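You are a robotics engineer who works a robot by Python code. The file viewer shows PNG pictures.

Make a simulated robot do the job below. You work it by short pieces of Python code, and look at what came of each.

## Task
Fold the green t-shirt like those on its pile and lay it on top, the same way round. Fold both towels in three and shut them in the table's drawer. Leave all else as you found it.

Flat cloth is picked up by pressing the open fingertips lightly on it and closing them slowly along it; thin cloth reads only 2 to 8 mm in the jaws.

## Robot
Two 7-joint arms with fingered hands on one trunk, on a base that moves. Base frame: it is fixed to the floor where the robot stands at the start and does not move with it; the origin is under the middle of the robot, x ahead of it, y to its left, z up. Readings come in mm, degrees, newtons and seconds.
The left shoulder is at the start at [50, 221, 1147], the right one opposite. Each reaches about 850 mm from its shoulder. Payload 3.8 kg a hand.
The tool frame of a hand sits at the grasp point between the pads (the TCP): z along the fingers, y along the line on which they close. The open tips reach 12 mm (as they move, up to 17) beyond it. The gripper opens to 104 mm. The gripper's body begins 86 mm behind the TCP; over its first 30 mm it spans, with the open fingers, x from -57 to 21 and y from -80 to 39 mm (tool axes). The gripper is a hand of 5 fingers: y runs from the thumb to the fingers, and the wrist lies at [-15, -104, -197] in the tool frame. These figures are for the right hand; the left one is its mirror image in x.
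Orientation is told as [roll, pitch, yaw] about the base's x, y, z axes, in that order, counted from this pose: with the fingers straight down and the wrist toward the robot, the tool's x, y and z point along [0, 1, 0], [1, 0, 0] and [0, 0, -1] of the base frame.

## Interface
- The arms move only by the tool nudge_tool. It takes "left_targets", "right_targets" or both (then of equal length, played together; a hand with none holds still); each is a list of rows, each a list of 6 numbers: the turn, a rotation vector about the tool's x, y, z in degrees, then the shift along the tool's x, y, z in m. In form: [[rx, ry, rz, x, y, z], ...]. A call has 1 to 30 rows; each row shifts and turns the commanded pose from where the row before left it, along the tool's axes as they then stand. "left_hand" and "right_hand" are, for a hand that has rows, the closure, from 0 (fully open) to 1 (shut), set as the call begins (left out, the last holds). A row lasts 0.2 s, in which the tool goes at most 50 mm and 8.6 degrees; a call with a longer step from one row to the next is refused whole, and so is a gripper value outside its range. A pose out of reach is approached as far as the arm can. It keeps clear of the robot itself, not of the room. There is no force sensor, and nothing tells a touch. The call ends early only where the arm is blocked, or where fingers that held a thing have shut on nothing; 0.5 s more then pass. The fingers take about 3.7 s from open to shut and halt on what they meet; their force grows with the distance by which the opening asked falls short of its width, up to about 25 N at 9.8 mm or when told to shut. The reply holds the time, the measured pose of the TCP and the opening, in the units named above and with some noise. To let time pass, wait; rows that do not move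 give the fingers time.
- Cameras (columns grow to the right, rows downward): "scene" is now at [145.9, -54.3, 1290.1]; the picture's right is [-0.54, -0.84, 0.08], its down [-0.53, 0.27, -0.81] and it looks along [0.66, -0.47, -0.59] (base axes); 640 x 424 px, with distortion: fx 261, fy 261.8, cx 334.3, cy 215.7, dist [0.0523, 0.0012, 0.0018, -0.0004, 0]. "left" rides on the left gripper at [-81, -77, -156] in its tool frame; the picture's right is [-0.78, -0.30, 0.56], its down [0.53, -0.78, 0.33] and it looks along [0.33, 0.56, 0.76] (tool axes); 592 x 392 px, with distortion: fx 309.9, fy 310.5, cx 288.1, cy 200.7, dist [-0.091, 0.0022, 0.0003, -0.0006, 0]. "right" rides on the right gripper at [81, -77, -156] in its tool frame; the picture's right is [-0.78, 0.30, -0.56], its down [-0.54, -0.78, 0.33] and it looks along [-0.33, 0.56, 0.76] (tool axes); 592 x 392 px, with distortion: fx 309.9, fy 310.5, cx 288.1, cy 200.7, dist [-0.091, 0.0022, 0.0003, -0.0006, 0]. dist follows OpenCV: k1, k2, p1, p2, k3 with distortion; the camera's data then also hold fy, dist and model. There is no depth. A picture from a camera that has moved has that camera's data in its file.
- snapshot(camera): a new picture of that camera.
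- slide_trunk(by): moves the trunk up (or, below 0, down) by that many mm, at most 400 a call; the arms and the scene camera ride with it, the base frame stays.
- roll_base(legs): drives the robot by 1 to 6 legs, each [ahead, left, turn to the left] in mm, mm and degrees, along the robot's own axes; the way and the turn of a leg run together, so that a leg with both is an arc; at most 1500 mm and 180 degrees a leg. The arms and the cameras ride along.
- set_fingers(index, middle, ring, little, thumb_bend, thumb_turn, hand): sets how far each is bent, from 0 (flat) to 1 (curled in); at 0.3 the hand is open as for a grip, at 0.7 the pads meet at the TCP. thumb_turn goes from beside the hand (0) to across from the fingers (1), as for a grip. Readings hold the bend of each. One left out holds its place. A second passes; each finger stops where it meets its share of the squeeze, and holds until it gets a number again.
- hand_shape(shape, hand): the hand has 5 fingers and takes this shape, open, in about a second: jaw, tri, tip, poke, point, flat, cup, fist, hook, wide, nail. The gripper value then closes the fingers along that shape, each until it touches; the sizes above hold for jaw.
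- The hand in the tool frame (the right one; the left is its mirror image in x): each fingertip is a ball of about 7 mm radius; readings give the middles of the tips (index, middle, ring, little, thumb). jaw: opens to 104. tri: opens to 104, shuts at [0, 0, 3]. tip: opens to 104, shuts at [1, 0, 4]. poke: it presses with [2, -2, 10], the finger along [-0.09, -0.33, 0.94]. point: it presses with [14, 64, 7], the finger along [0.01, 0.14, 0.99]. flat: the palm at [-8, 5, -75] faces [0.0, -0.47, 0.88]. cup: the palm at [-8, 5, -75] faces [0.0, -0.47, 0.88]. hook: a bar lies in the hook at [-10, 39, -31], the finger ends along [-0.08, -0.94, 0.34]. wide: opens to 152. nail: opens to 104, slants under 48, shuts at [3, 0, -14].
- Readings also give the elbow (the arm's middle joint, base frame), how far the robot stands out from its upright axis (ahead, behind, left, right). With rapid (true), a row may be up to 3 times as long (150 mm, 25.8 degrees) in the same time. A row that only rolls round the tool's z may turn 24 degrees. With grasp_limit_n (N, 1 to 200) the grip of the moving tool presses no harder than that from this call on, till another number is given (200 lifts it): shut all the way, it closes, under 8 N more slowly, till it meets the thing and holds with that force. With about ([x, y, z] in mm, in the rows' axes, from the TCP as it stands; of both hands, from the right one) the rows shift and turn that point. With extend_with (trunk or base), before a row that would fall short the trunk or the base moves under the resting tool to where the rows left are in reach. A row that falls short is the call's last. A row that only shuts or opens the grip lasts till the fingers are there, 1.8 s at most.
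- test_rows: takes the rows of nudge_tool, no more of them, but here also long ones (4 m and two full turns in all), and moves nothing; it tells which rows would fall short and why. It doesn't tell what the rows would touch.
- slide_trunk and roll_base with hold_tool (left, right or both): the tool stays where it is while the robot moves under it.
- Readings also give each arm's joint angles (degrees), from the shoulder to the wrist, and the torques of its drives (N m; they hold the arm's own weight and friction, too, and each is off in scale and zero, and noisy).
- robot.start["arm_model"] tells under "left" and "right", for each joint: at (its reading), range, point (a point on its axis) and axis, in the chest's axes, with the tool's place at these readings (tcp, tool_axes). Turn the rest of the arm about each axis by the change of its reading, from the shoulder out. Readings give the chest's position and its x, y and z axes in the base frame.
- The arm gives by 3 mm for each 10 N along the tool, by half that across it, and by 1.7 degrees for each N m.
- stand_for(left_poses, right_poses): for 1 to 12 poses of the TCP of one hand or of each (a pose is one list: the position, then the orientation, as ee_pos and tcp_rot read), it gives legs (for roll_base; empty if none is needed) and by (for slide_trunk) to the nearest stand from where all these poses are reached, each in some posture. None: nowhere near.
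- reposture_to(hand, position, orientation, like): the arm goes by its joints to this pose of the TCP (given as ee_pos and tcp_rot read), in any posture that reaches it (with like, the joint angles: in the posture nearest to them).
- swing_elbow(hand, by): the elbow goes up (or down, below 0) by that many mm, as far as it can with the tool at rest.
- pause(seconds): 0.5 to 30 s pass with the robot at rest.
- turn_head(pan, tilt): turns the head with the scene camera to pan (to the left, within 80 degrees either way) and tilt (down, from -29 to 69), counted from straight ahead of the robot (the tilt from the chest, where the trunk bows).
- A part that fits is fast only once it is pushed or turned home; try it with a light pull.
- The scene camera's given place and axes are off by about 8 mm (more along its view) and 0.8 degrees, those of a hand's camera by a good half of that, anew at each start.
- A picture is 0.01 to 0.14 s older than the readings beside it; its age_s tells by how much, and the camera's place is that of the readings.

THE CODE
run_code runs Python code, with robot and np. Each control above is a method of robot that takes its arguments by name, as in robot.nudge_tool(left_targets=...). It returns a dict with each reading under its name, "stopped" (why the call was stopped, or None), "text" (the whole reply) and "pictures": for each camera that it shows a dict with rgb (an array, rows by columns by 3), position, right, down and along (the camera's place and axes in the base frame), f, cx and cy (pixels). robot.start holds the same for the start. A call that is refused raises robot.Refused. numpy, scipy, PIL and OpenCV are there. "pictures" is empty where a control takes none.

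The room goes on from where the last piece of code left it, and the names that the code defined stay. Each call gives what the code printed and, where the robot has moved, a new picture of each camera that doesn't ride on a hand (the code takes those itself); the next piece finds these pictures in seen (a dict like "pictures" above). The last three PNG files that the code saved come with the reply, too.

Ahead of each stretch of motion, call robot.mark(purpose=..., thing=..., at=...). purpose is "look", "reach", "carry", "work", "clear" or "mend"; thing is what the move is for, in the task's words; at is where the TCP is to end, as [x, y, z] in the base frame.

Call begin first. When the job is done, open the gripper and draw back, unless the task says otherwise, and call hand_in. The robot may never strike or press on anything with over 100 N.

Request:
begin()

```text
The code runs in /workdir/runs/start0.
t: 0.0
left_ee_pos: [594.2, 13.1, 903.7]
left_tcp_rot: [-0.3, -0.1, 0.4]
left_width: 103.7
left_shape: jaw
left_bend: [0.3, 0.3, 0.3, 0.3, 0.3, 0.97]
left_fingertips: [[-6.3, 57.7, 3.1], [11.2, 59.2, 4.3], [27.5, 60.2, 0.2], [43.1, 57.4, -19.1], [-0.3, -59.3, 2.1]]
left_joint angles: [55.8, 8.7, -43.1, 89.9, 13.5, -91.8, 43.0]
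left_joint torques: [17.15, -2.24, 2.84, 6.47, -0.54, 0.66, -0.05]
left_elbow: [280.8, 245.0, 966.0]
right_ee_pos: [394.3, -406.6, 813.2]
right_tcp_rot: [-0.1, -0.3, -0.2]
right_width: 103.7
right_shape: jaw
right_bend: [0.3, 0.3, 0.3, 0.3, 0.3, 0.97]
right_fingertips: [[6.4, 58.0, 2.8], [-11.1, 59.3, 3.9], [-28.3, 59.1, 0.3], [-43.5, 57.1, -18.6], [-0.4, -58.8, 1.5]]
right_joint angles: [-30.7, 50.7, 30.5, 125.2, 49.6, -58.8, 12.5]
right_joint torques: [2.42, 6.89, 7.85, 4.4, -0.15, 0.84, -0.14]
right_elbow: [-38.1, -456.0, 996.0]
trunk travel left (down, up): [-225.0, 232.0]
robot x, y, heading: [-0.4, 2.3, 0.2]
stands out: [670.0, 320.0, 320.0, 530.0]
chest position: [11.2, -0.2, 1152.2]
chest axes: [[0.99, 0.0, -0.1412], [0.0, 1.0, 0.0001], [0.1412, -0.0001, 0.99]]
head pan, tilt: [-32.8, 29.3]
at 0 s; pictures: scene
```

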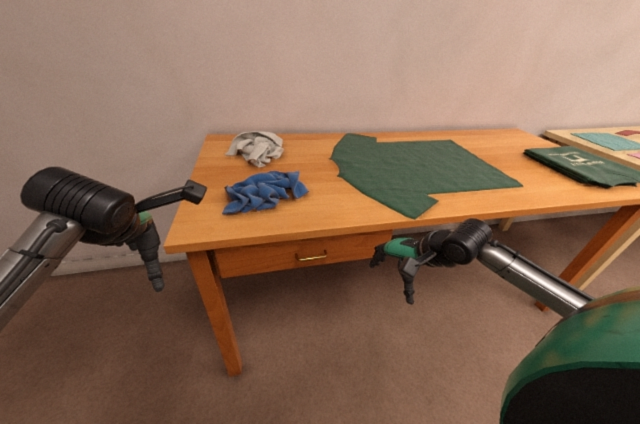

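```python
import numpy as np, cv2, json
from PIL import Image
s=robot.start
for k,v in s.items():
    if k not in('pictures','text'): print(k, v)
p=s['pictures']['scene']
print({k:v for k,v in p.items() if k!='rgb'})
im=Image.fromarray(p['rgb']).resize((1920,1272),Image.LANCZOS); im.save('a.png')
print([m for m in dir(robot) if not m.startswith('_')])
```

```text
stopped None
t 0.0
left_ee_pos [594.2, 13.1, 903.7]
left_tcp_rot [-0.3, -0.1, 0.4]
left_width 103.7
left_shape jaw
left_bend [0.3, 0.3, 0.3, 0.3, 0.3, 0.97]
left_fingertips [[-6.3, 57.7, 3.1], [11.2, 59.2, 4.3], [27.5, 60.2, 0.2], [43.1, 57.4, -19.1], [-0.3, -59.3, 2.1]]
left_joint angles [55.8, 8.7, -43.1, 89.9, 13.5, -91.8, 43.0]
left_joint torques [17.15, -2.24, 2.84, 6.47, -0.54, 0.66, -0.05]
left_elbow [280.8, 245.0, 966.0]
right_ee_pos [394.3, -406.6, 813.2]
right_tcp_rot [-0.1, -0.3, -0.2]
right_width 103.7
right_shape jaw
right_bend [0.3, 0.3, 0.3, 0.3, 0.3, 0.97]
right_fingertips [[6.4, 58.0, 2.8], [-11.1, 59.3, 3.9], [-28.3, 59.1, 0.3], [-43.5, 57.1, -18.6], [-0.4, -58.8, 1.5]]
right_joint angles [-30.7, 50.7, 30.5, 125.2, 49.6, -58.8, 12.5]
right_joint torques [2.42, 6.89, 7.85, 4.4, -0.15, 0.84, -0.14]
right_elbow [-38.1, -456.0, 996.0]
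trunk travel left (down, up) [-225.0, 232.0]
robot x, y, heading [-0.4, 2.3, 0.2]
stands out [670.0, 320.0, 320.0, 530.0]
chest position [11.2, -0.2, 1152.2]
chest axes [[0.99, 0.0, -0.1412], [0.0, 1.0, 0.0001], [0.1412, -0.0001, 0.99]]
head pan, tilt [-32.8, 29.3]
arm_model {'left': {'at': [55.82, 8.68, -43.08, 89.91, 13.49, -91.82, 42.96], 'range': [[-66.0, 170.0], [-23.0, 147.0], [-147.0, 147.0], [2.0, 144.0], [-164.0, 164.0], [-115.0, 115.0], [-172.0, 172.0]], 'point': [[39.7, 152.2, 0.2], [39.7, 221.2, 0.2], [111.4, 234.4, -48.4], [293.2, 245.3, -145.8], [369.5, 178.9, -104.9], [480.3, 28.4, 16.8], [519.4, 28.4, -21.9]], 'axis': [[0.0, -1.0, 0.0001], [0.5616, 0.0001, 0.8274], [-0.8179, -0.1508, 0.5552], [-0.2924, -0.7222, -0.6269], [-0.4967, 0.6749, -0.5458], [-0.475, -0.7376, -0.4799], [-0.7103, -0.0006, 0.7039]], 'slides': [False, False, False, False, False, False, False], 'tcp': [612.1, 13.2, -163.3], 'tool_axes': [[-0.0065, 1.0, -0.0057], [0.9896, 0.0073, 0.1436], [0.1437, -0.0047, -0.9896]]}, 'right': {'at': [-30.68, 50.66, 30.49, 125.16, 49.57, -58.8, 12.47], 'range': [[-66.0, 170.0], [-23.0, 147.0], [-147.0, 147.0], [2.0, 144.0], [-164.0, 164.0], [-115.0, 115.0], [-172.0, 172.0]], 'point': [[39.7, -152.0, 0.2], [39.7, -221.0, 0.3], [11.4, -288.7, -47.5], [-26.9, -456.4, -162.0], [81.7, -461.4, -152.7], [294.9, -420.7, -101.3], [334.0, -420.9, -139.9]], 'axis': [[0.0, -1.0, 0.0001], [-0.8601, 0.0001, 0.5101], [-0.3234, -0.7734, -0.5452], [-0.0965, -0.5462, 0.8321], [0.9558, 0.1823, 0.2305], [0.1488, -0.9766, 0.1555], [0.712, -0.0034, -0.7022]], 'slides': [False, False, False, False, False, False, False], 'tcp': [427.0, -406.4, -281.2], 'tool_axes': [[0.0029, 1.0, -0.0018], [0.9893, -0.0026, 0.146], [0.146, -0.0022, -0.9893]]}}
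{'position': array([ 145.9,  -54.3, 1290.1]), 'right': array([-0.537 , -0.8401,  0.0765]), 'down': array([-0.5301,  0.2655, -0.8053]), 'along': array([ 0.6563, -0.473 , -0.5879]), 'f': 261.0, 'cx': 334.3, 'cy': 215.7, 'fy': 261.8, 'dist': array([ 0.0523,  0.0012,  0.0018, -0.0004,  0.    ]), 'model': 'radial', 'age_s': 0.036}
['Refused', 'start']
at 0 s; pictures: a.png
```

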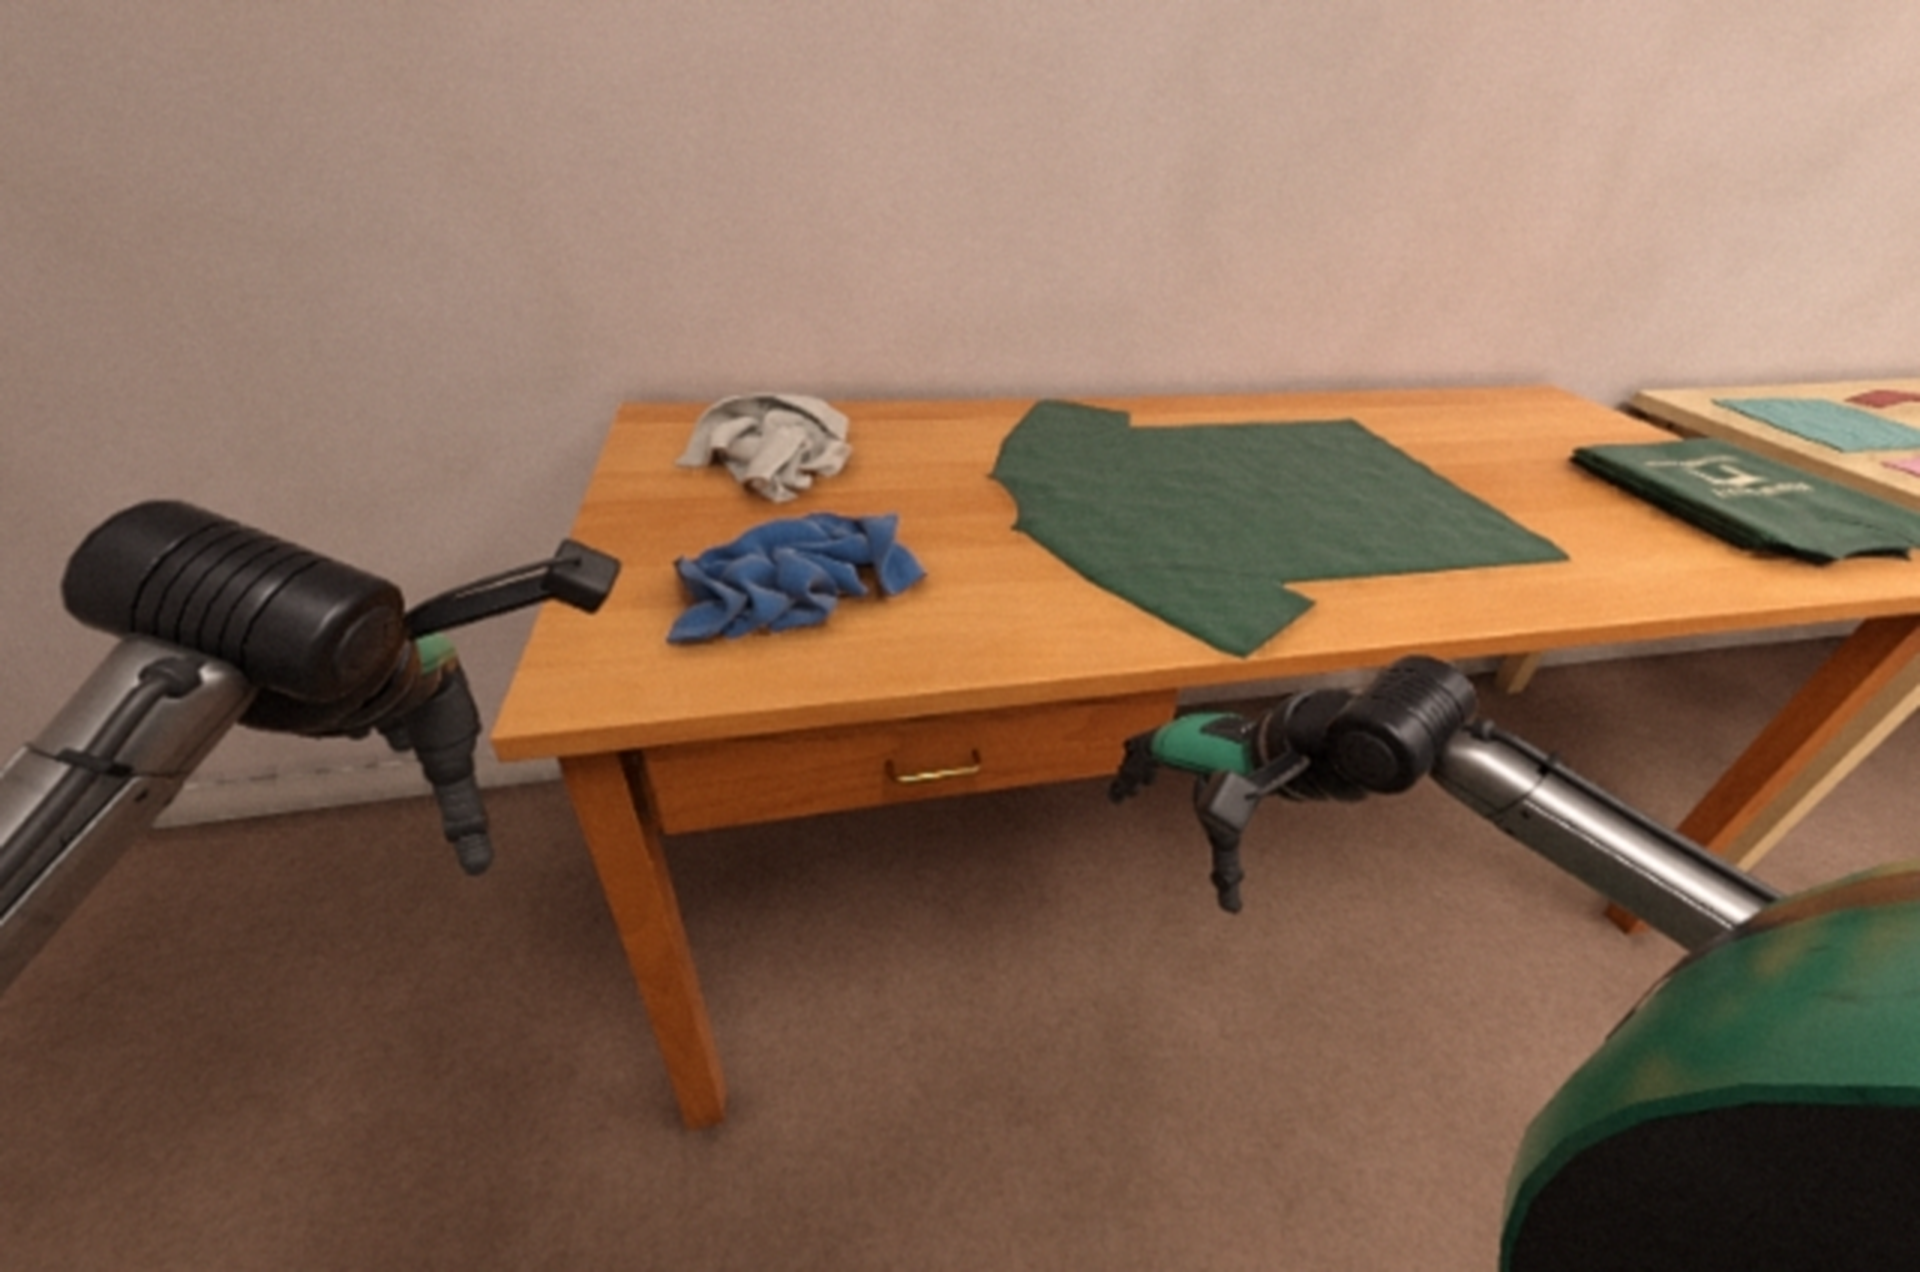

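```python
from scipy.spatial.transform import Rotation as Rot, Slerp
def K(p): return np.array([[p['f'],0,p['cx']],[0,p.get('fy',p['f']),p['cy']],[0,0,1.]])
def Rc(p): return np.array([p['right'],p['down'],p['along']],float)
def ray(p,uv):
    uv=np.array(uv,float).reshape(-1,1,2)
    n=cv2.undistortPointsIter(uv,K(p),np.array(p['dist'],float),None,None,(cv2.TERM_CRITERIA_COUNT|cv2.TERM_CRITERIA_EPS,50,1e-9)).reshape(-1,2)
    d=np.c_[n,np.ones(len(n))]@Rc(p)
    return d/np.linalg.norm(d,axis=1,keepdims=True)
def onz(p,uv,z):
    d=ray(p,uv); o=np.array(p['position'],float)
    return o+d*((z-o[2])/d[:,2])[:,None]
def proj(p,P):
    P=np.array(P,float).reshape(-1,3); c=(P-np.array(p['position']))@Rc(p).T
    x=c[:,0]/c[:,2]; y=c[:,1]/c[:,2]; r2=x*x+y*y
    k1,k2,p1,p2,k3=p['dist']
    f=1+k1*r2+k2*r2*r2+k3*r2**3
    xd=x*f+2*p1*x*y+p2*(r2+2*x*x); yd=y*f+p1*(r2+2*y*y)+2*p2*x*y
    uv=np.c_[p['f']*xd+p['cx'],p.get('fy',p['f'])*yd+p['cy']]
    uv[c[:,2]<=1]=-1e4
    return uv
def tri(ps,uvs):
    A=np.zeros((3,3));b=np.zeros(3);L=[]
    for p,uv in zip(ps,uvs):
        d=ray(p,uv)[0];o=np.array(p['position'],float);M=np.eye(3)-np.outer(d,d);A+=M;b+=M@o;L.append((M,o))
    X=np.linalg.solve(A,b)
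    return X,[round(float(np.linalg.norm(M@(X-o))),1) for M,o in L]
def snap(c):
    r=robot.snapshot(camera=c); return r['pictures'][c]
def save(p,name,sc=3,box=None):
    im=Image.fromarray(p['rgb'])
    if box: im=im.crop(box)
    im.resize((im.width*sc,im.height*sc),Image.LANCZOS).save(name)
np.set_printoptions(precision=1,suppress=True,linewidth=160)
S0=p
L0=snap('left');R0=snap('right')
save(L0,'l.png',2);save(R0,'r.png',2)
print(onz(S0,[[705/3,1128/3],[1625/3,932/3],[1515/3,692/3]],0))
for z in (700,750,800):
    print(z,onz(S0,np.array([[495,738],[620,405],[1550,387],[1918,595]])/3,z))
```

```text
[[  781.8   -59.6     0. ]
 [  242.5 -1685.3     0. ]
 [  772.  -2257.6     0. ]]
700 [[  906.7    18.4   700. ]
 [ 1816.4  -286.6   700. ]
 [ 1135.7 -2472.    700. ]
 [  276.9 -1899.4   700. ]]
750 [[  842.2    12.2   750. ]
 [ 1674.8  -266.9   750. ]
 [ 1051.8 -2267.2   750. ]
 [  265.8 -1743.1   750. ]]
800 [[  777.7     6.    800. ]
 [ 1533.3  -247.2   800. ]
 [  968.  -2062.3   800. ]
 [  254.7 -1586.7   800. ]]
at 0 s; pictures: l.png, r.png
```

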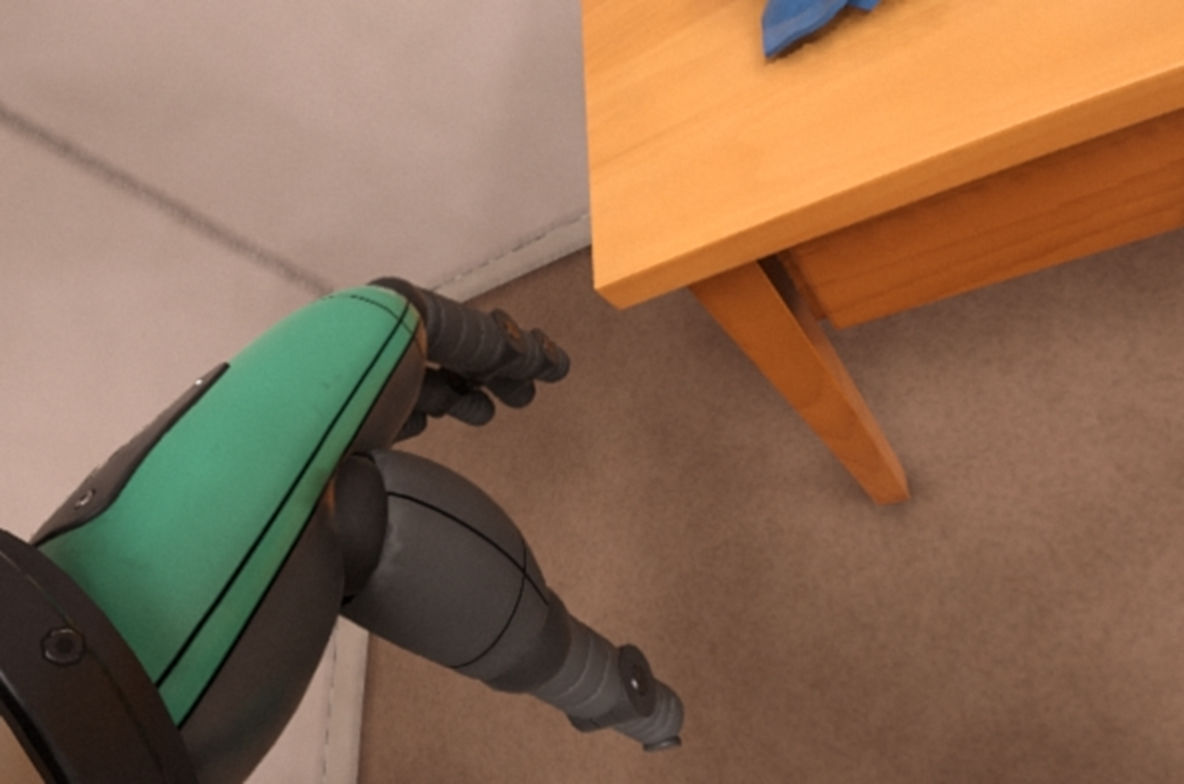

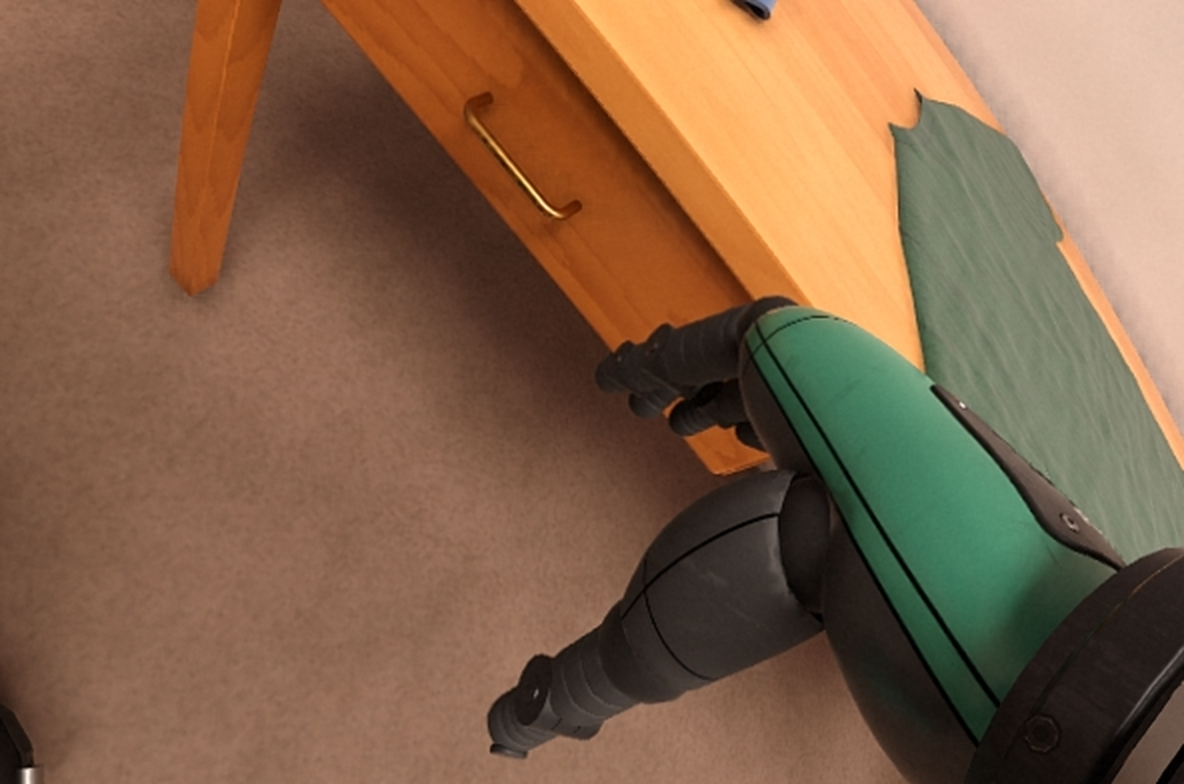

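```python
def px(U,sc,box=(0,0)): return (np.array(U,float)+.5)/sc-.5+np.array(box[:2])
print('corner',tri([S0,L0],[px([495,738],3),px([596,289],2)]))
print('corner low',tri([S0,L0],[px([499,760],3),px([618,309],2)]))
print('blue corner',tri([S0,L0],[px([669,642],3),px([767,59],2)]))
print('collar near',tri([S0,R0],[px([1013,529],3),px([890,124],2)]))
print('collar far',tri([S0,R0],[px([989,476],3),px([917,90],2)]))
print('leg foot',tri([S0,R0,L0],[px([705,1128],3),px([192,295],2),px([890,503],2)]))
print('handle L',tri([S0,R0],[px([897,779],3),px([468,112],2)]))
print('handle R',tri([S0,R0],[px([979,767],3),px([556,216],2)]))
print('drawer low L',tri([S0,L0],[px([667,835],3),px([838,329],2)]))
```

```text
corner (array([737.7,   1.5, 831. ]), [1.5, 1.5])
corner low (array([741.7,   3.9, 804.5]), [2.7, 2.7])
blue corner (array([ 792.9, -137.5,  838.3]), [5.4, 5.4])
collar near (array([ 912.5, -601.7,  801.4]), [1.6, 1.6])
collar far (array([1065.4, -657.7,  803.7]), [2.1, 2.1])
leg foot (array([806.9, -59.7, -60.2]), [6.0, 12.1, 14.9])
handle L (array([ 655.5, -303.7,  703.3]), [3.8, 3.8])
handle R (array([ 631.3, -386.1,  701.9]), [4.3, 4.3])
drawer low L (array([732.6, -95. , 665.4]), [1.1, 1.1])
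at 0 s; pictures: none, as the robot has not moved
```

```python
ZT=825
E=onz(S0,px([[495,738],[620,405],[1550,387],[1918,595],[1200,666]],3),ZT);print(E)
d=E[3]-E[0];print(np.degrees(np.arctan2(d[1],d[0]))+90)
d=E[2]-E[1];print(np.degrees(np.arctan2(d[1],d[0]))+90)
d=E[1]-E[0];print(np.degrees(np.arctan2(d[1],d[0])))
TH=np.radians(-18.2); TO=np.array([745,3,0.])
def Rz(a): return np.array([[np.cos(a),-np.sin(a),0],[np.sin(a),np.cos(a),0],[0,0,1]])
# table frame: X into the table from front edge, Y to the left (0 at left end), Z base z
def T2B(P): return np.array(P,float)@Rz(TH).T+TO
def B2T(P): return (np.array(P,float)-TO)@Rz(TH)
def topview(p,name,xr=(-100,850),yr=(-1950,100),z=None,res=1.25,grid=100,pts=None,gain=1.0):
    z=ZT if z is None else z
    xs=np.arange(xr[1],xr[0],-res); ys=np.arange(yr[1],yr[0],-res)
    Y,X=np.meshgrid(ys,xs)
    P=T2B(np.stack([X,Y,np.full_like(X,z)],-1).reshape(-1,3))
    uv=proj(p,P).reshape(X.shape+(2,)).astype(np.float32)
    c=(P-np.array(p['position']))@Rc(p).T
    bad=((c[:,0]**2+c[:,1]**2)>3.2*c[:,2]**2).reshape(X.shape); uv[bad]=-1e4
    im=cv2.remap(p['rgb'],uv[...,0],uv[...,1],cv2.INTER_CUBIC)
    if gain!=1: im=(255*(im/255.)**(1/gain)).astype(np.uint8)
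    raw=im.copy()
    if grid:
        ov=im.copy()
        for x in np.arange(np.ceil(xr[0]/grid)*grid,xr[1],grid):
            r=int(round((xr[1]-x)/res)); cv2.line(ov,(0,r),(im.shape[1],r),(255,255,255),1); cv2.putText(im,str(int(x)),(2,r-2),0,0.45,(255,255,0),1);cv2.putText(ov,str(int(x)),(2,r-2),0,0.45,(255,255,0),1)
        for y in np.arange(np.ceil(yr[0]/grid)*grid,yr[1],grid):
            c=int(round((yr[1]-y)/res)); cv2.line(ov,(c,0),(c,im.shape[0]),(255,255,255),1); cv2.putText(im,str(int(y)),(c+2,12),0,0.45,(255,255,0),1);cv2.putText(ov,str(int(y)),(c+2,12),0,0.45,(255,255,0),1)
        im=cv2.addWeighted(im,0.7,ov,0.3,0)
    if pts is not None:
        for q in pts: cv2.circle(im,(int(round((yr[1]-q[1])/res)),int(round((xr[1]-q[0])/res))),4,(255,0,0),1)
    if name: Image.fromarray(im).save(name)
    return raw
_=topview(S0,'a.png')
```

```text
[[  747.1     3.5   825. ]
 [ 1467.2  -237.    825. ]
 [  930.9 -1965.1   825. ]
 [  250.6 -1510.8   825. ]
 [  550.2  -590.5   825. ]]
-18.152880112681146
-17.242278624248584
-18.463049575773585
at 0 s; pictures: a.png
```

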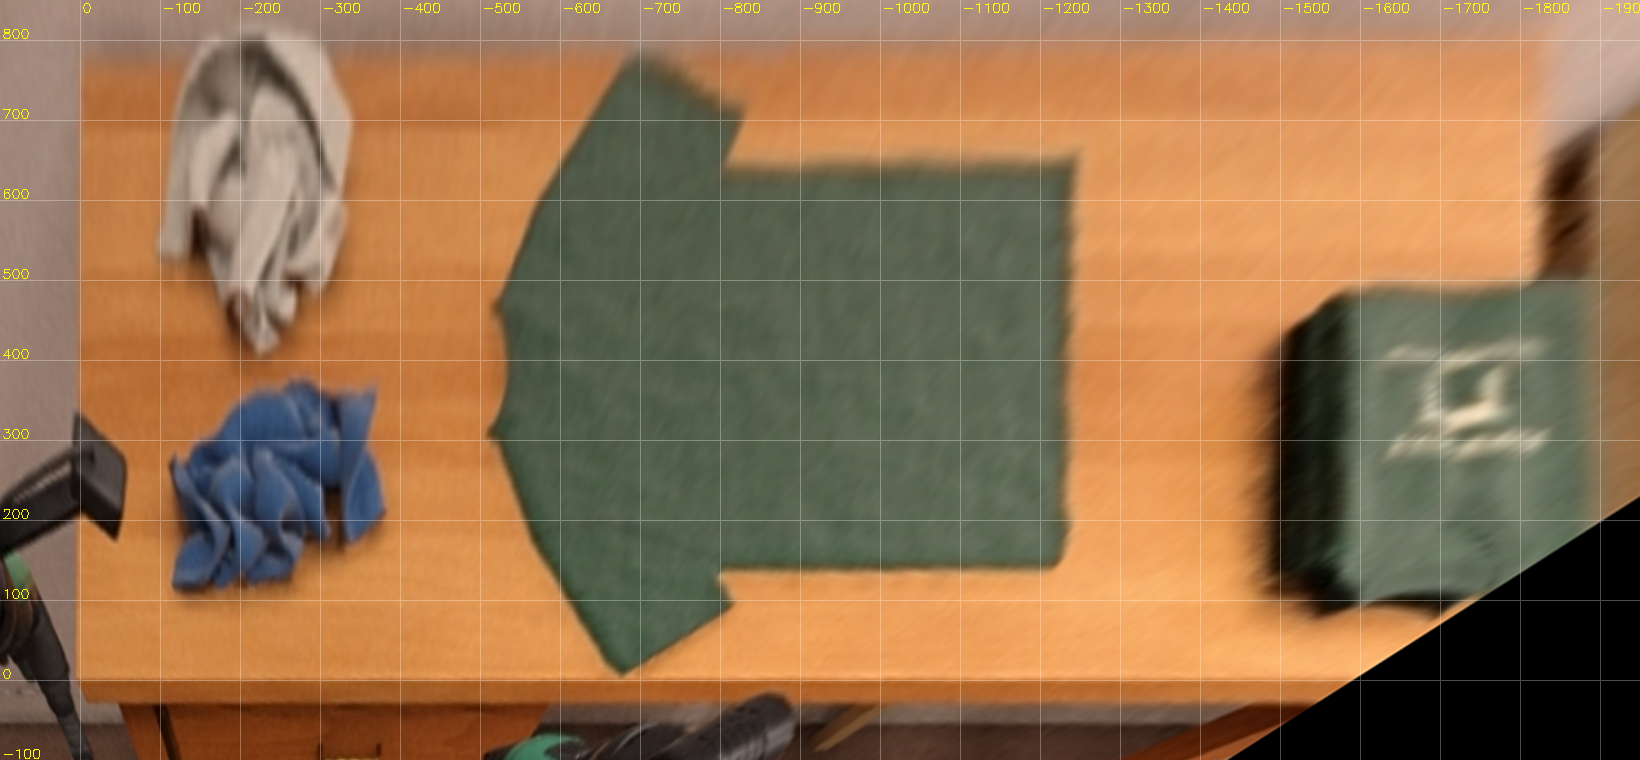

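```python
import time
R00=np.array([[0,1,0],[1,0,0],[0,0,-1.]]).T
def rpy2R(r): return Rot.from_euler('xyz',r,degrees=True).as_matrix()@R00
def R2rpy(R): return Rot.from_matrix(R@R00.T).as_euler('xyz',degrees=True)
def TR(yaw=0,pitch=0,roll=0):
    # orientation in table frame: pitch>0 leans fingers away from wrist (forward)
    return Rz(TH+np.radians(yaw))@Rot.from_euler('y',-pitch,degrees=True).as_matrix()@Rot.from_euler('x',roll,degrees=True).as_matrix()@R00
def pose(PT,R): return [float(x) for x in list(T2B(PT))+list(R2rpy(R))]
print(B2T([0,0,0]))
def sf(l=None,r=None):
    kw={}
    if l: kw['left_poses']=l
    if r: kw['right_poses']=r
    return robot.stand_for(**kw)
print(sf([pose([30,-700,840],TR()),pose([460,-700,840],TR())],[pose([150,-1200,840],TR()),pose([340,-1200,840],TR())]))
print(sf([pose([740,-700,840],TR()),pose([320,-700,840],TR())],[pose([630,-1200,840],TR()),pose([440,-1200,840],TR())]))
print(sf([pose([740,-700,840],TR(0,25)),pose([320,-700,840],TR())],[pose([630,-1200,840],TR(0,25)),pose([440,-1200,840],TR())]))
```

```text
[-706.8 -235.5    0. ]
{'stopped': None, 'text': 'legs: [[225.0, -900.0, 0.0], [0.0, 0.0, -30.0]]\nby: 100.0', 'legs': [[225.0, -900.0, 0.0], [0.0, 0.0, -30.0]], 'by': 100.0, 'pictures': {}}
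{'stopped': None, 'text': 'legs: None\nby: None', 'legs': None, 'by': None, 'pictures': {}}
{'stopped': None, 'text': 'legs: [[300.0, -900.0, 0.0], [0.0, 0.0, -30.0]]\nby: -100.0', 'legs': [[300.0, -900.0, 0.0], [0.0, 0.0, -30.0]], 'by': -100.0, 'pictures': {}}
at 0 s; pictures: scene
```

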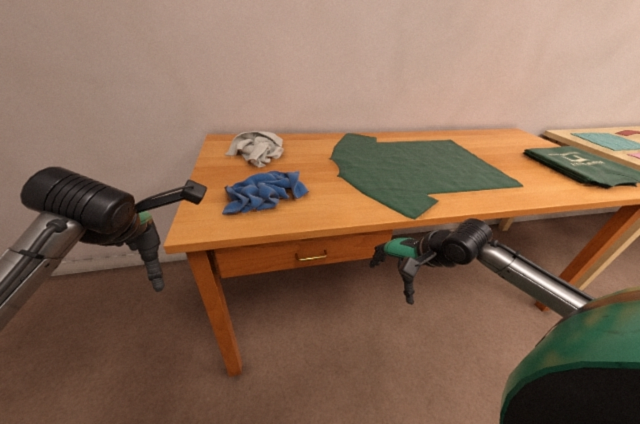

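```python
from scipy.optimize import least_squares
from scipy.interpolate import PchipInterpolator, CubicSpline
AM=robot.start['arm_model']
ST=dict(robot.start)
def upd(r):
    for k,v in r.items():
        if k not in('pictures','text'): ST[k]=v
    return r
def fk(h,q,full=False):
    m=AM[h]; R=np.eye(3); t=np.zeros(3); pts=[]
    for i in range(7):
        a=np.array(m['axis'][i]);a/=np.linalg.norm(a);p0=np.array(m['point'][i])
        pts.append(R@p0+t)
        Ri=Rot.from_rotvec(a*np.radians(q[i]-m['at'][i])).as_matrix()
        t=t+R@(p0-Ri@p0); R=R@Ri
    P=R@np.array(m['tcp'])+t; Rt=R@np.array(m['tool_axes']).T
    return (P,Rt,np.array(pts)) if full else (P,Rt)
def chest(): return np.array(ST['chest position'],float),np.array(ST['chest axes'],float).T
def ik(h,P,R,q0=None,ch=None,w=0.02):
    c,Rch=ch if ch is not None else chest()
    Pl=Rch.T@(np.array(P)-c); Rl=Rch.T@R
    rg=np.array(AM[h]['range']); lo,hi=rg[:,0]+3,rg[:,1]-3; lo[3]=8
    q0=np.clip(np.array(ST[h+'_joint angles'] if q0 is None else q0,float),lo+.1,hi-.1)
    def f(q):
        p,r=fk(h,q); return np.r_[p-Pl,np.degrees(Rot.from_matrix(r@Rl.T).as_rotvec())*4,w*(q-q0)]
    s=least_squares(f,q0,bounds=(lo,hi)); e=f(s.x)
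    return s.x,np.linalg.norm(e[:3]),np.linalg.norm(e[3:6])/4
def cur(h): return B2T(ST[h+'_ee_pos']),rpy2R(ST[h+'_tcp_rot'])
CMD={h:cur(h) for h in('left','right')}
def sync(*hs):
    for h in hs or ('left','right'): CMD[h]=cur(h)
def rows_of(h,traj):
    P,R=CMD[h]; rows=[]
    for P2,R2 in traj:
        t=R.T@(T2B(P2)-T2B(P))/1000; w=np.degrees(Rot.from_matrix(R.T@R2).as_rotvec())
        rows.append([float(x) for x in np.r_[w,t]]); P,R=np.array(P2,float),R2
    return rows
def dense(h,wps,start=None):
    P0,R0=start or CMD[h]; Ps=[np.array(P0,float)];Rs=[R0]
    for w in wps:
        if isinstance(w,tuple): Ps.append(np.array(w[0],float));Rs.append(w[1] if w[1] is not None else Rs[-1])
        else: Ps.append(np.array(w,float));Rs.append(Rs[-1])
    Ps=np.array(Ps)
    d=[max(np.linalg.norm(Ps[i+1]-Ps[i]),np.degrees(Rot.from_matrix(Rs[i].T@Rs[i+1]).magnitude())*5.5,1e-3) for i in range(len(Ps)-1)]
    s=np.r_[0,np.cumsum(d)]
    fP=PchipInterpolator(s,Ps); fR=Slerp(s,Rot.from_matrix(np.array(Rs)))
    return s[-1],lambda u:(fP(min(u,1)*s[-1]),fR(min(u,1)*s[-1]).as_matrix())
def ease(n,a=0.2):
    t=(np.arange(n)+.5)/n; v=np.minimum(1,np.minimum(t,1-t)/a*0.8+0.2) if a>0 else np.ones(n)
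    return np.cumsum(v)/v.sum()
def plan(left=None,right=None,step=40,n=None,a=0.2):
    D={h:dense(h,w) for h,w in(('left',left),('right',right)) if w is not None}
    L=max(v[0] for v in D.values())
    N=n or max(1,int(np.ceil(L/step)))
    while True:
        U=ease(N,a if N>3 else 0); T={h:[v[1](u) for u in U] for h,v in D.items()}
        ok=True
        for h in T:
            r=np.array(rows_of(h,T[h]))
            if np.linalg.norm(r[:,3:],axis=1).max()*1000>min(49,step*1.2) or np.linalg.norm(r[:,:3],axis=1).max()>8.4: ok=False
        if ok: return T
        N+=1
def test(T):
    n=max(len(v) for v in T.values()); idx=list(range(n)) if n<=30 else sorted(set(np.linspace(0,n-1,30).round().astype(int)))
    r=robot.test_rows(**{h+'_targets':rows_of(h,[T[h][i] for i in idx]) for h in T}); print(r['text']); return r
def ypr(R):
    M=Rz(-TH)@R@R00.T; y,p,r=Rot.from_matrix(M).as_euler('ZYX',degrees=True); return np.array([y,-p,r])
def show():
    for h in('left','right'):
        P,R=cur(h); print(h,'T',P,'ypr',ypr(R),'err',P-CMD[h][0],'w',ST[h+'_width'],'q',np.array(ST[h+'_joint angles']).round(0),'elb',B2T(ST[h+'_elbow']).round(0))
    b=ST['robot x, y, heading']; print('t',ST['t'],'base T',B2T([b[0],b[1],0])[:2],round(b[2]-np.degrees(TH),1),'chest',B2T(ST['chest position']),'bow',round(np.degrees(np.arcsin(-ST['chest axes'][0][2])),1),ST['trunk travel left (down, up)'],ST['stopped'])
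def run(T,lh=None,rh=None,quiet=False,**kw):
    n=max(len(v) for v in T.values()); k=int(np.ceil(n/30)); cuts=np.linspace(0,n,k+1).round().astype(int)
    for i in range(k):
        a={h+'_targets':rows_of(h,T[h][cuts[i]:cuts[i+1]]) for h in T}
        if i==0:
            if lh is not None: a['left_hand']=float(lh)
            if rh is not None: a['right_hand']=float(rh)
        r=upd(robot.nudge_tool(**a,**kw))
        for h in T: CMD[h]=(np.array(T[h][cuts[i+1]-1][0],float),T[h][cuts[i+1]-1][1])
        if r['stopped']: print('STOPPED',r['stopped']); break
    if not quiet: show()
    return r
def mark(purpose,thing,PT): robot.mark(purpose=purpose,thing=thing,at=[float(round(x)) for x in T2B(PT)])
def leg_to(X,Y,hd):
    b=ST['robot x, y, heading']; a=np.radians(b[2]); d=Rz(-a)@(T2B([X,Y,0])-np.array([b[0],b[1],0])); return d[0],d[1],hd+np.degrees(TH)-b[2]
for h in('left','right'):
    P,R,pts=fk(h,ST[h+'_joint angles'],True); c,Rch=chest(); print(c+Rch@P, np.linalg.norm(pts[3]-pts[1]),np.linalg.norm(pts[5]-pts[3]), R.T@(pts[5]-P))
show()
print(leg_to(-400,-1000,0))
```

```text
[594.1  13.1 903.8] 293.5286346805841 329.379386182122 [  15.  -104.5 -197.2]
[ 394.2 -406.3  813.7] 293.5813504657647 329.4149647427912 [ -15.  -104.4 -197.2]
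left T [-146.4  -37.5  903.7] ypr [18.6  0.1 -0.3] err [0. 0. 0.] w 103.7 q [ 56.   9. -43.  90.  14. -92.  43.] elb [-517.   85.  966.]
right T [-205.2 -498.6  813.2] ypr [18.   0.3 -0.1] err [0. 0. 0.] w 103.7 q [-31.  51.  30. 125.  50. -59.  12.] elb [-601. -681.  996.]
t 0.0 base T [-707.9 -233.5] 18.4 chest [-696.1 -232.2 1152.2] bow 8.1 [-225.0, 232.0] None
(np.float64(50.19846061920649), np.float64(-824.5183326952028), np.float64(-18.4))
at 0 s; pictures: none, as the robot has not moved
```

```python
mark('look','the pile of t-shirts',cur('right')[0]+[0,0,200])
upd(robot.slide_trunk(by=200)); sync(); show()
r=upd(robot.turn_head(pan=-52,tilt=42)); print(r['text'][:0], list(r['pictures']))
S1=snap('scene'); save(S1,'a.png',3)
```

```text
left T [-146.   -37.6 1102. ] ypr [18.6  0.5 -0.2] err [0. 0. 0.] w 103.7 q [ 46.  -1. -32.  79.   3. -86.  32.] elb [-543.   27. 1170.]
right T [-205.2 -498.5 1011.6] ypr [18.   0.3  0. ] err [0. 0. 0.] w 103.7 q [-22.  46.  21. 118.  46. -64.   8.] elb [-605. -663. 1163.]
t 3.0 base T [-707.9 -233.5] 18.4 chest [-733.8 -244.9 1354.6] bow 0.2 [-425.0, 32.0] None
 []
at 4 s; pictures: scene, a.png
```

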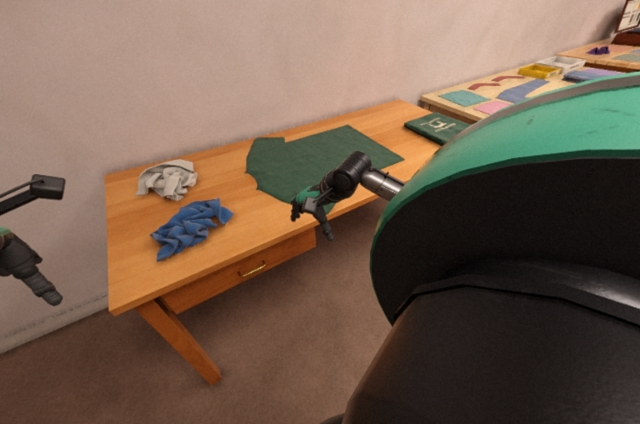

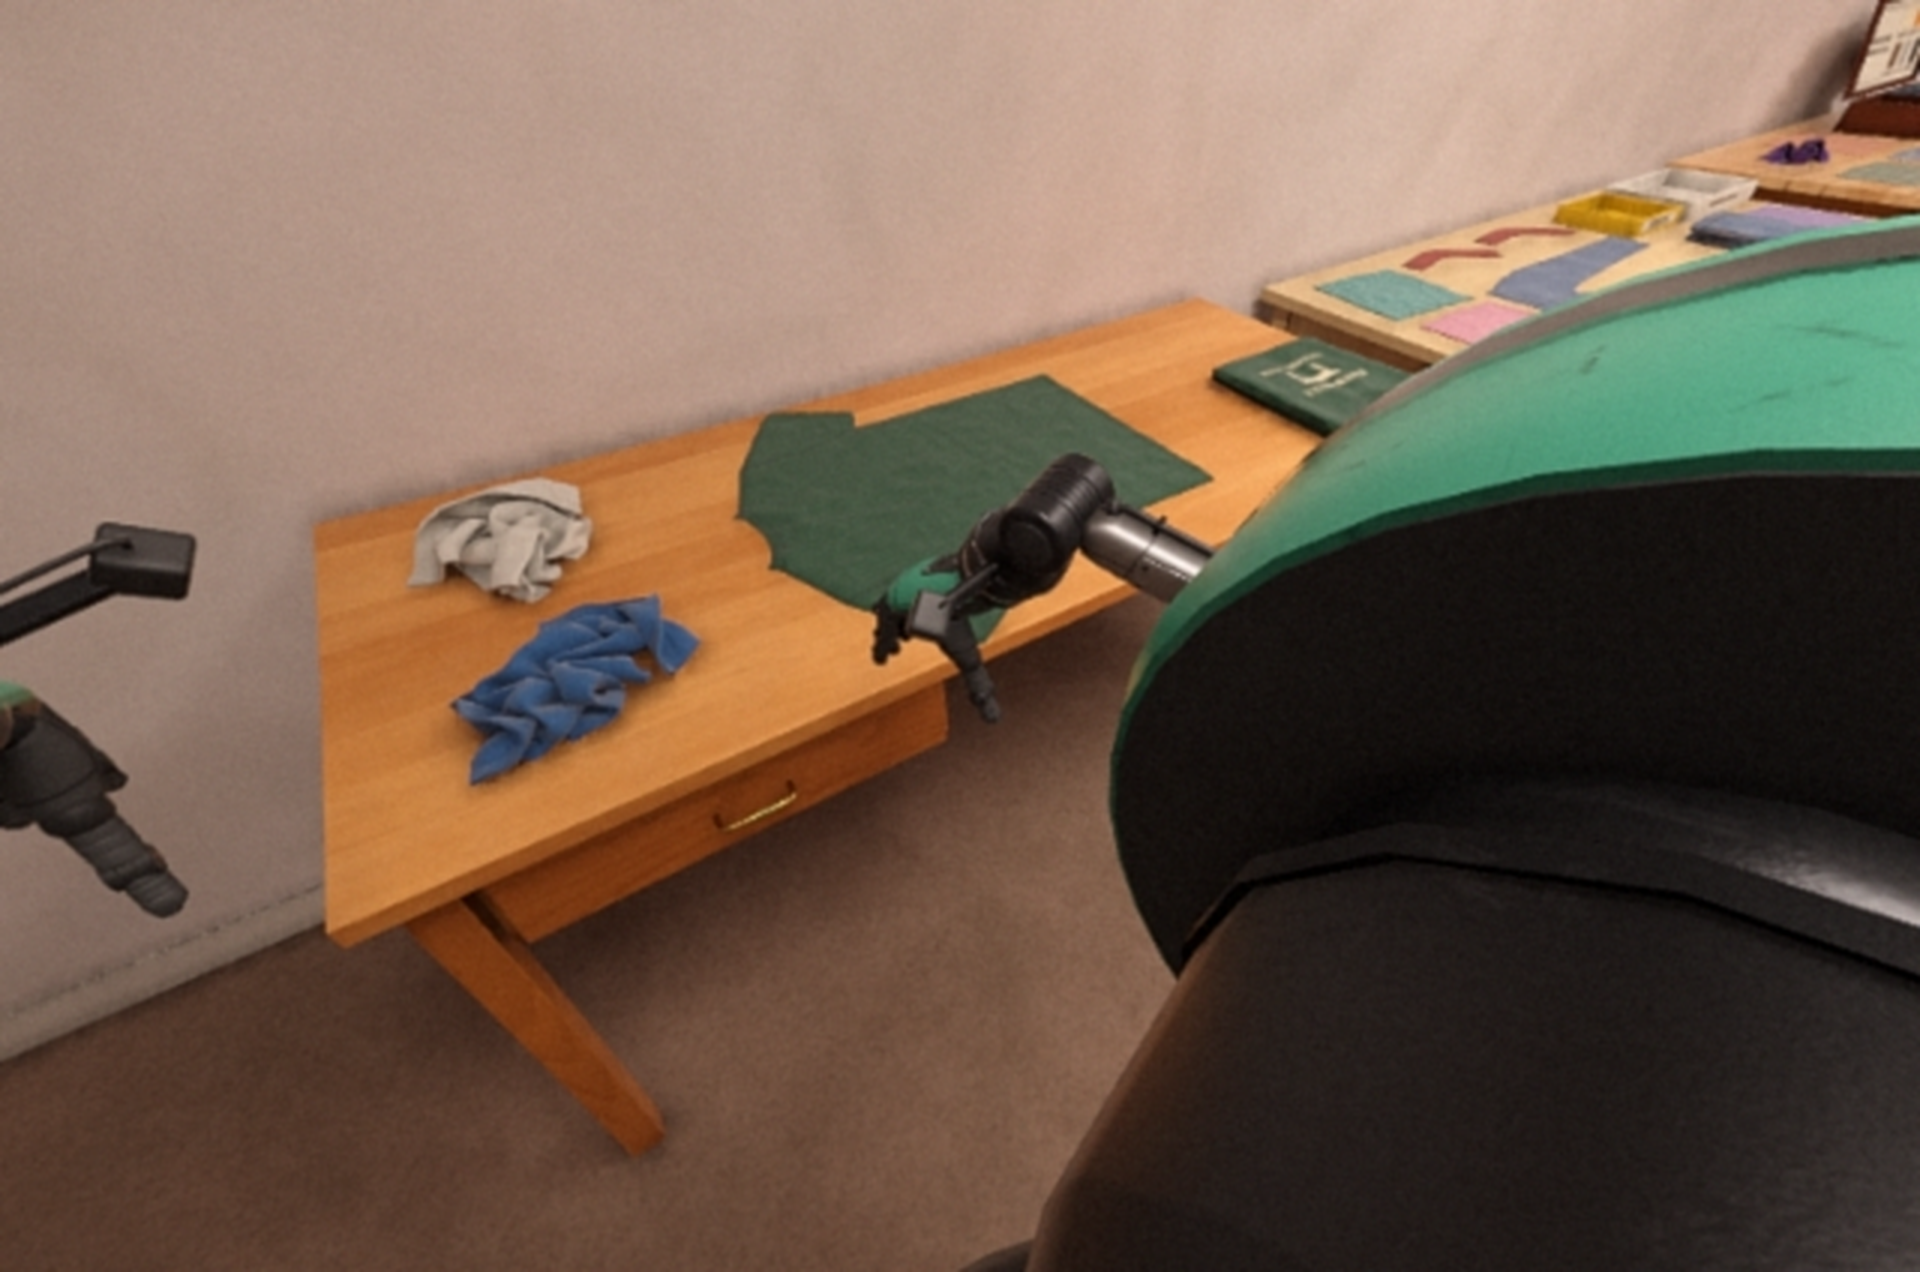

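```python
def arc_leg(X,Y,hd):
    dx,dy,t=leg_to(X,Y,hd); a=np.radians(t)
    if abs(a)>1e-3:
        V=np.array([[np.sin(a)/a,-(1-np.cos(a))/a],[(1-np.cos(a))/a,np.sin(a)/a]]); dx,dy=np.linalg.solve(V,[dx,dy])
    return [float(dx),float(dy),float(t)]
def drive(X,Y,hd,**kw):
    r=upd(robot.roll_base(legs=[arc_leg(X,Y,hd)],**kw))
    if 'hold_tool' not in kw: sync()
    show(); return r
def RB(x,y,z):
    b=ST['robot x, y, heading']; return B2T(Rz(np.radians(b[2]))@np.array([x,y,z])+np.array([b[0],b[1],0]))
mark('reach','the green t-shirt',[0,-680,1020])
T=plan(left=[(RB(380,350,1020),TR(18.4))]); run(T,quiet=True)
drive(-400,-1040,0)
upd(robot.turn_head(pan=-12,tilt=45))
S2=snap('scene'); save(S2,'a.png',3); R1=snap('right'); save(R1,'r.png',2); _=topview(S2,'t.png')
```

```text
left T [ -22.2 -687.1 1022.4] ypr [ 0.8 -0.1  0. ] err [0. 0. 0.] w 103.7 q [-26.  50.  17. 127.  41. -65.  21.] elb [-444. -594. 1182.]
right T [    1.8 -1447.5  1013.9] ypr [ 0.3  0.3 -0.1] err [0. 0. 0.] w 103.7 q [-22.  46.  21. 118.  46. -64.   8.] elb [ -429. -1484.  1164.]
t 12.0 base T [ -396.7 -1044.8] 0.6 chest [ -425.1 -1044.1  1355.4] bow 0.2 [-425.0, 31.0] None
at 13 s; pictures: scene, a.png, r.png, t.png
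```

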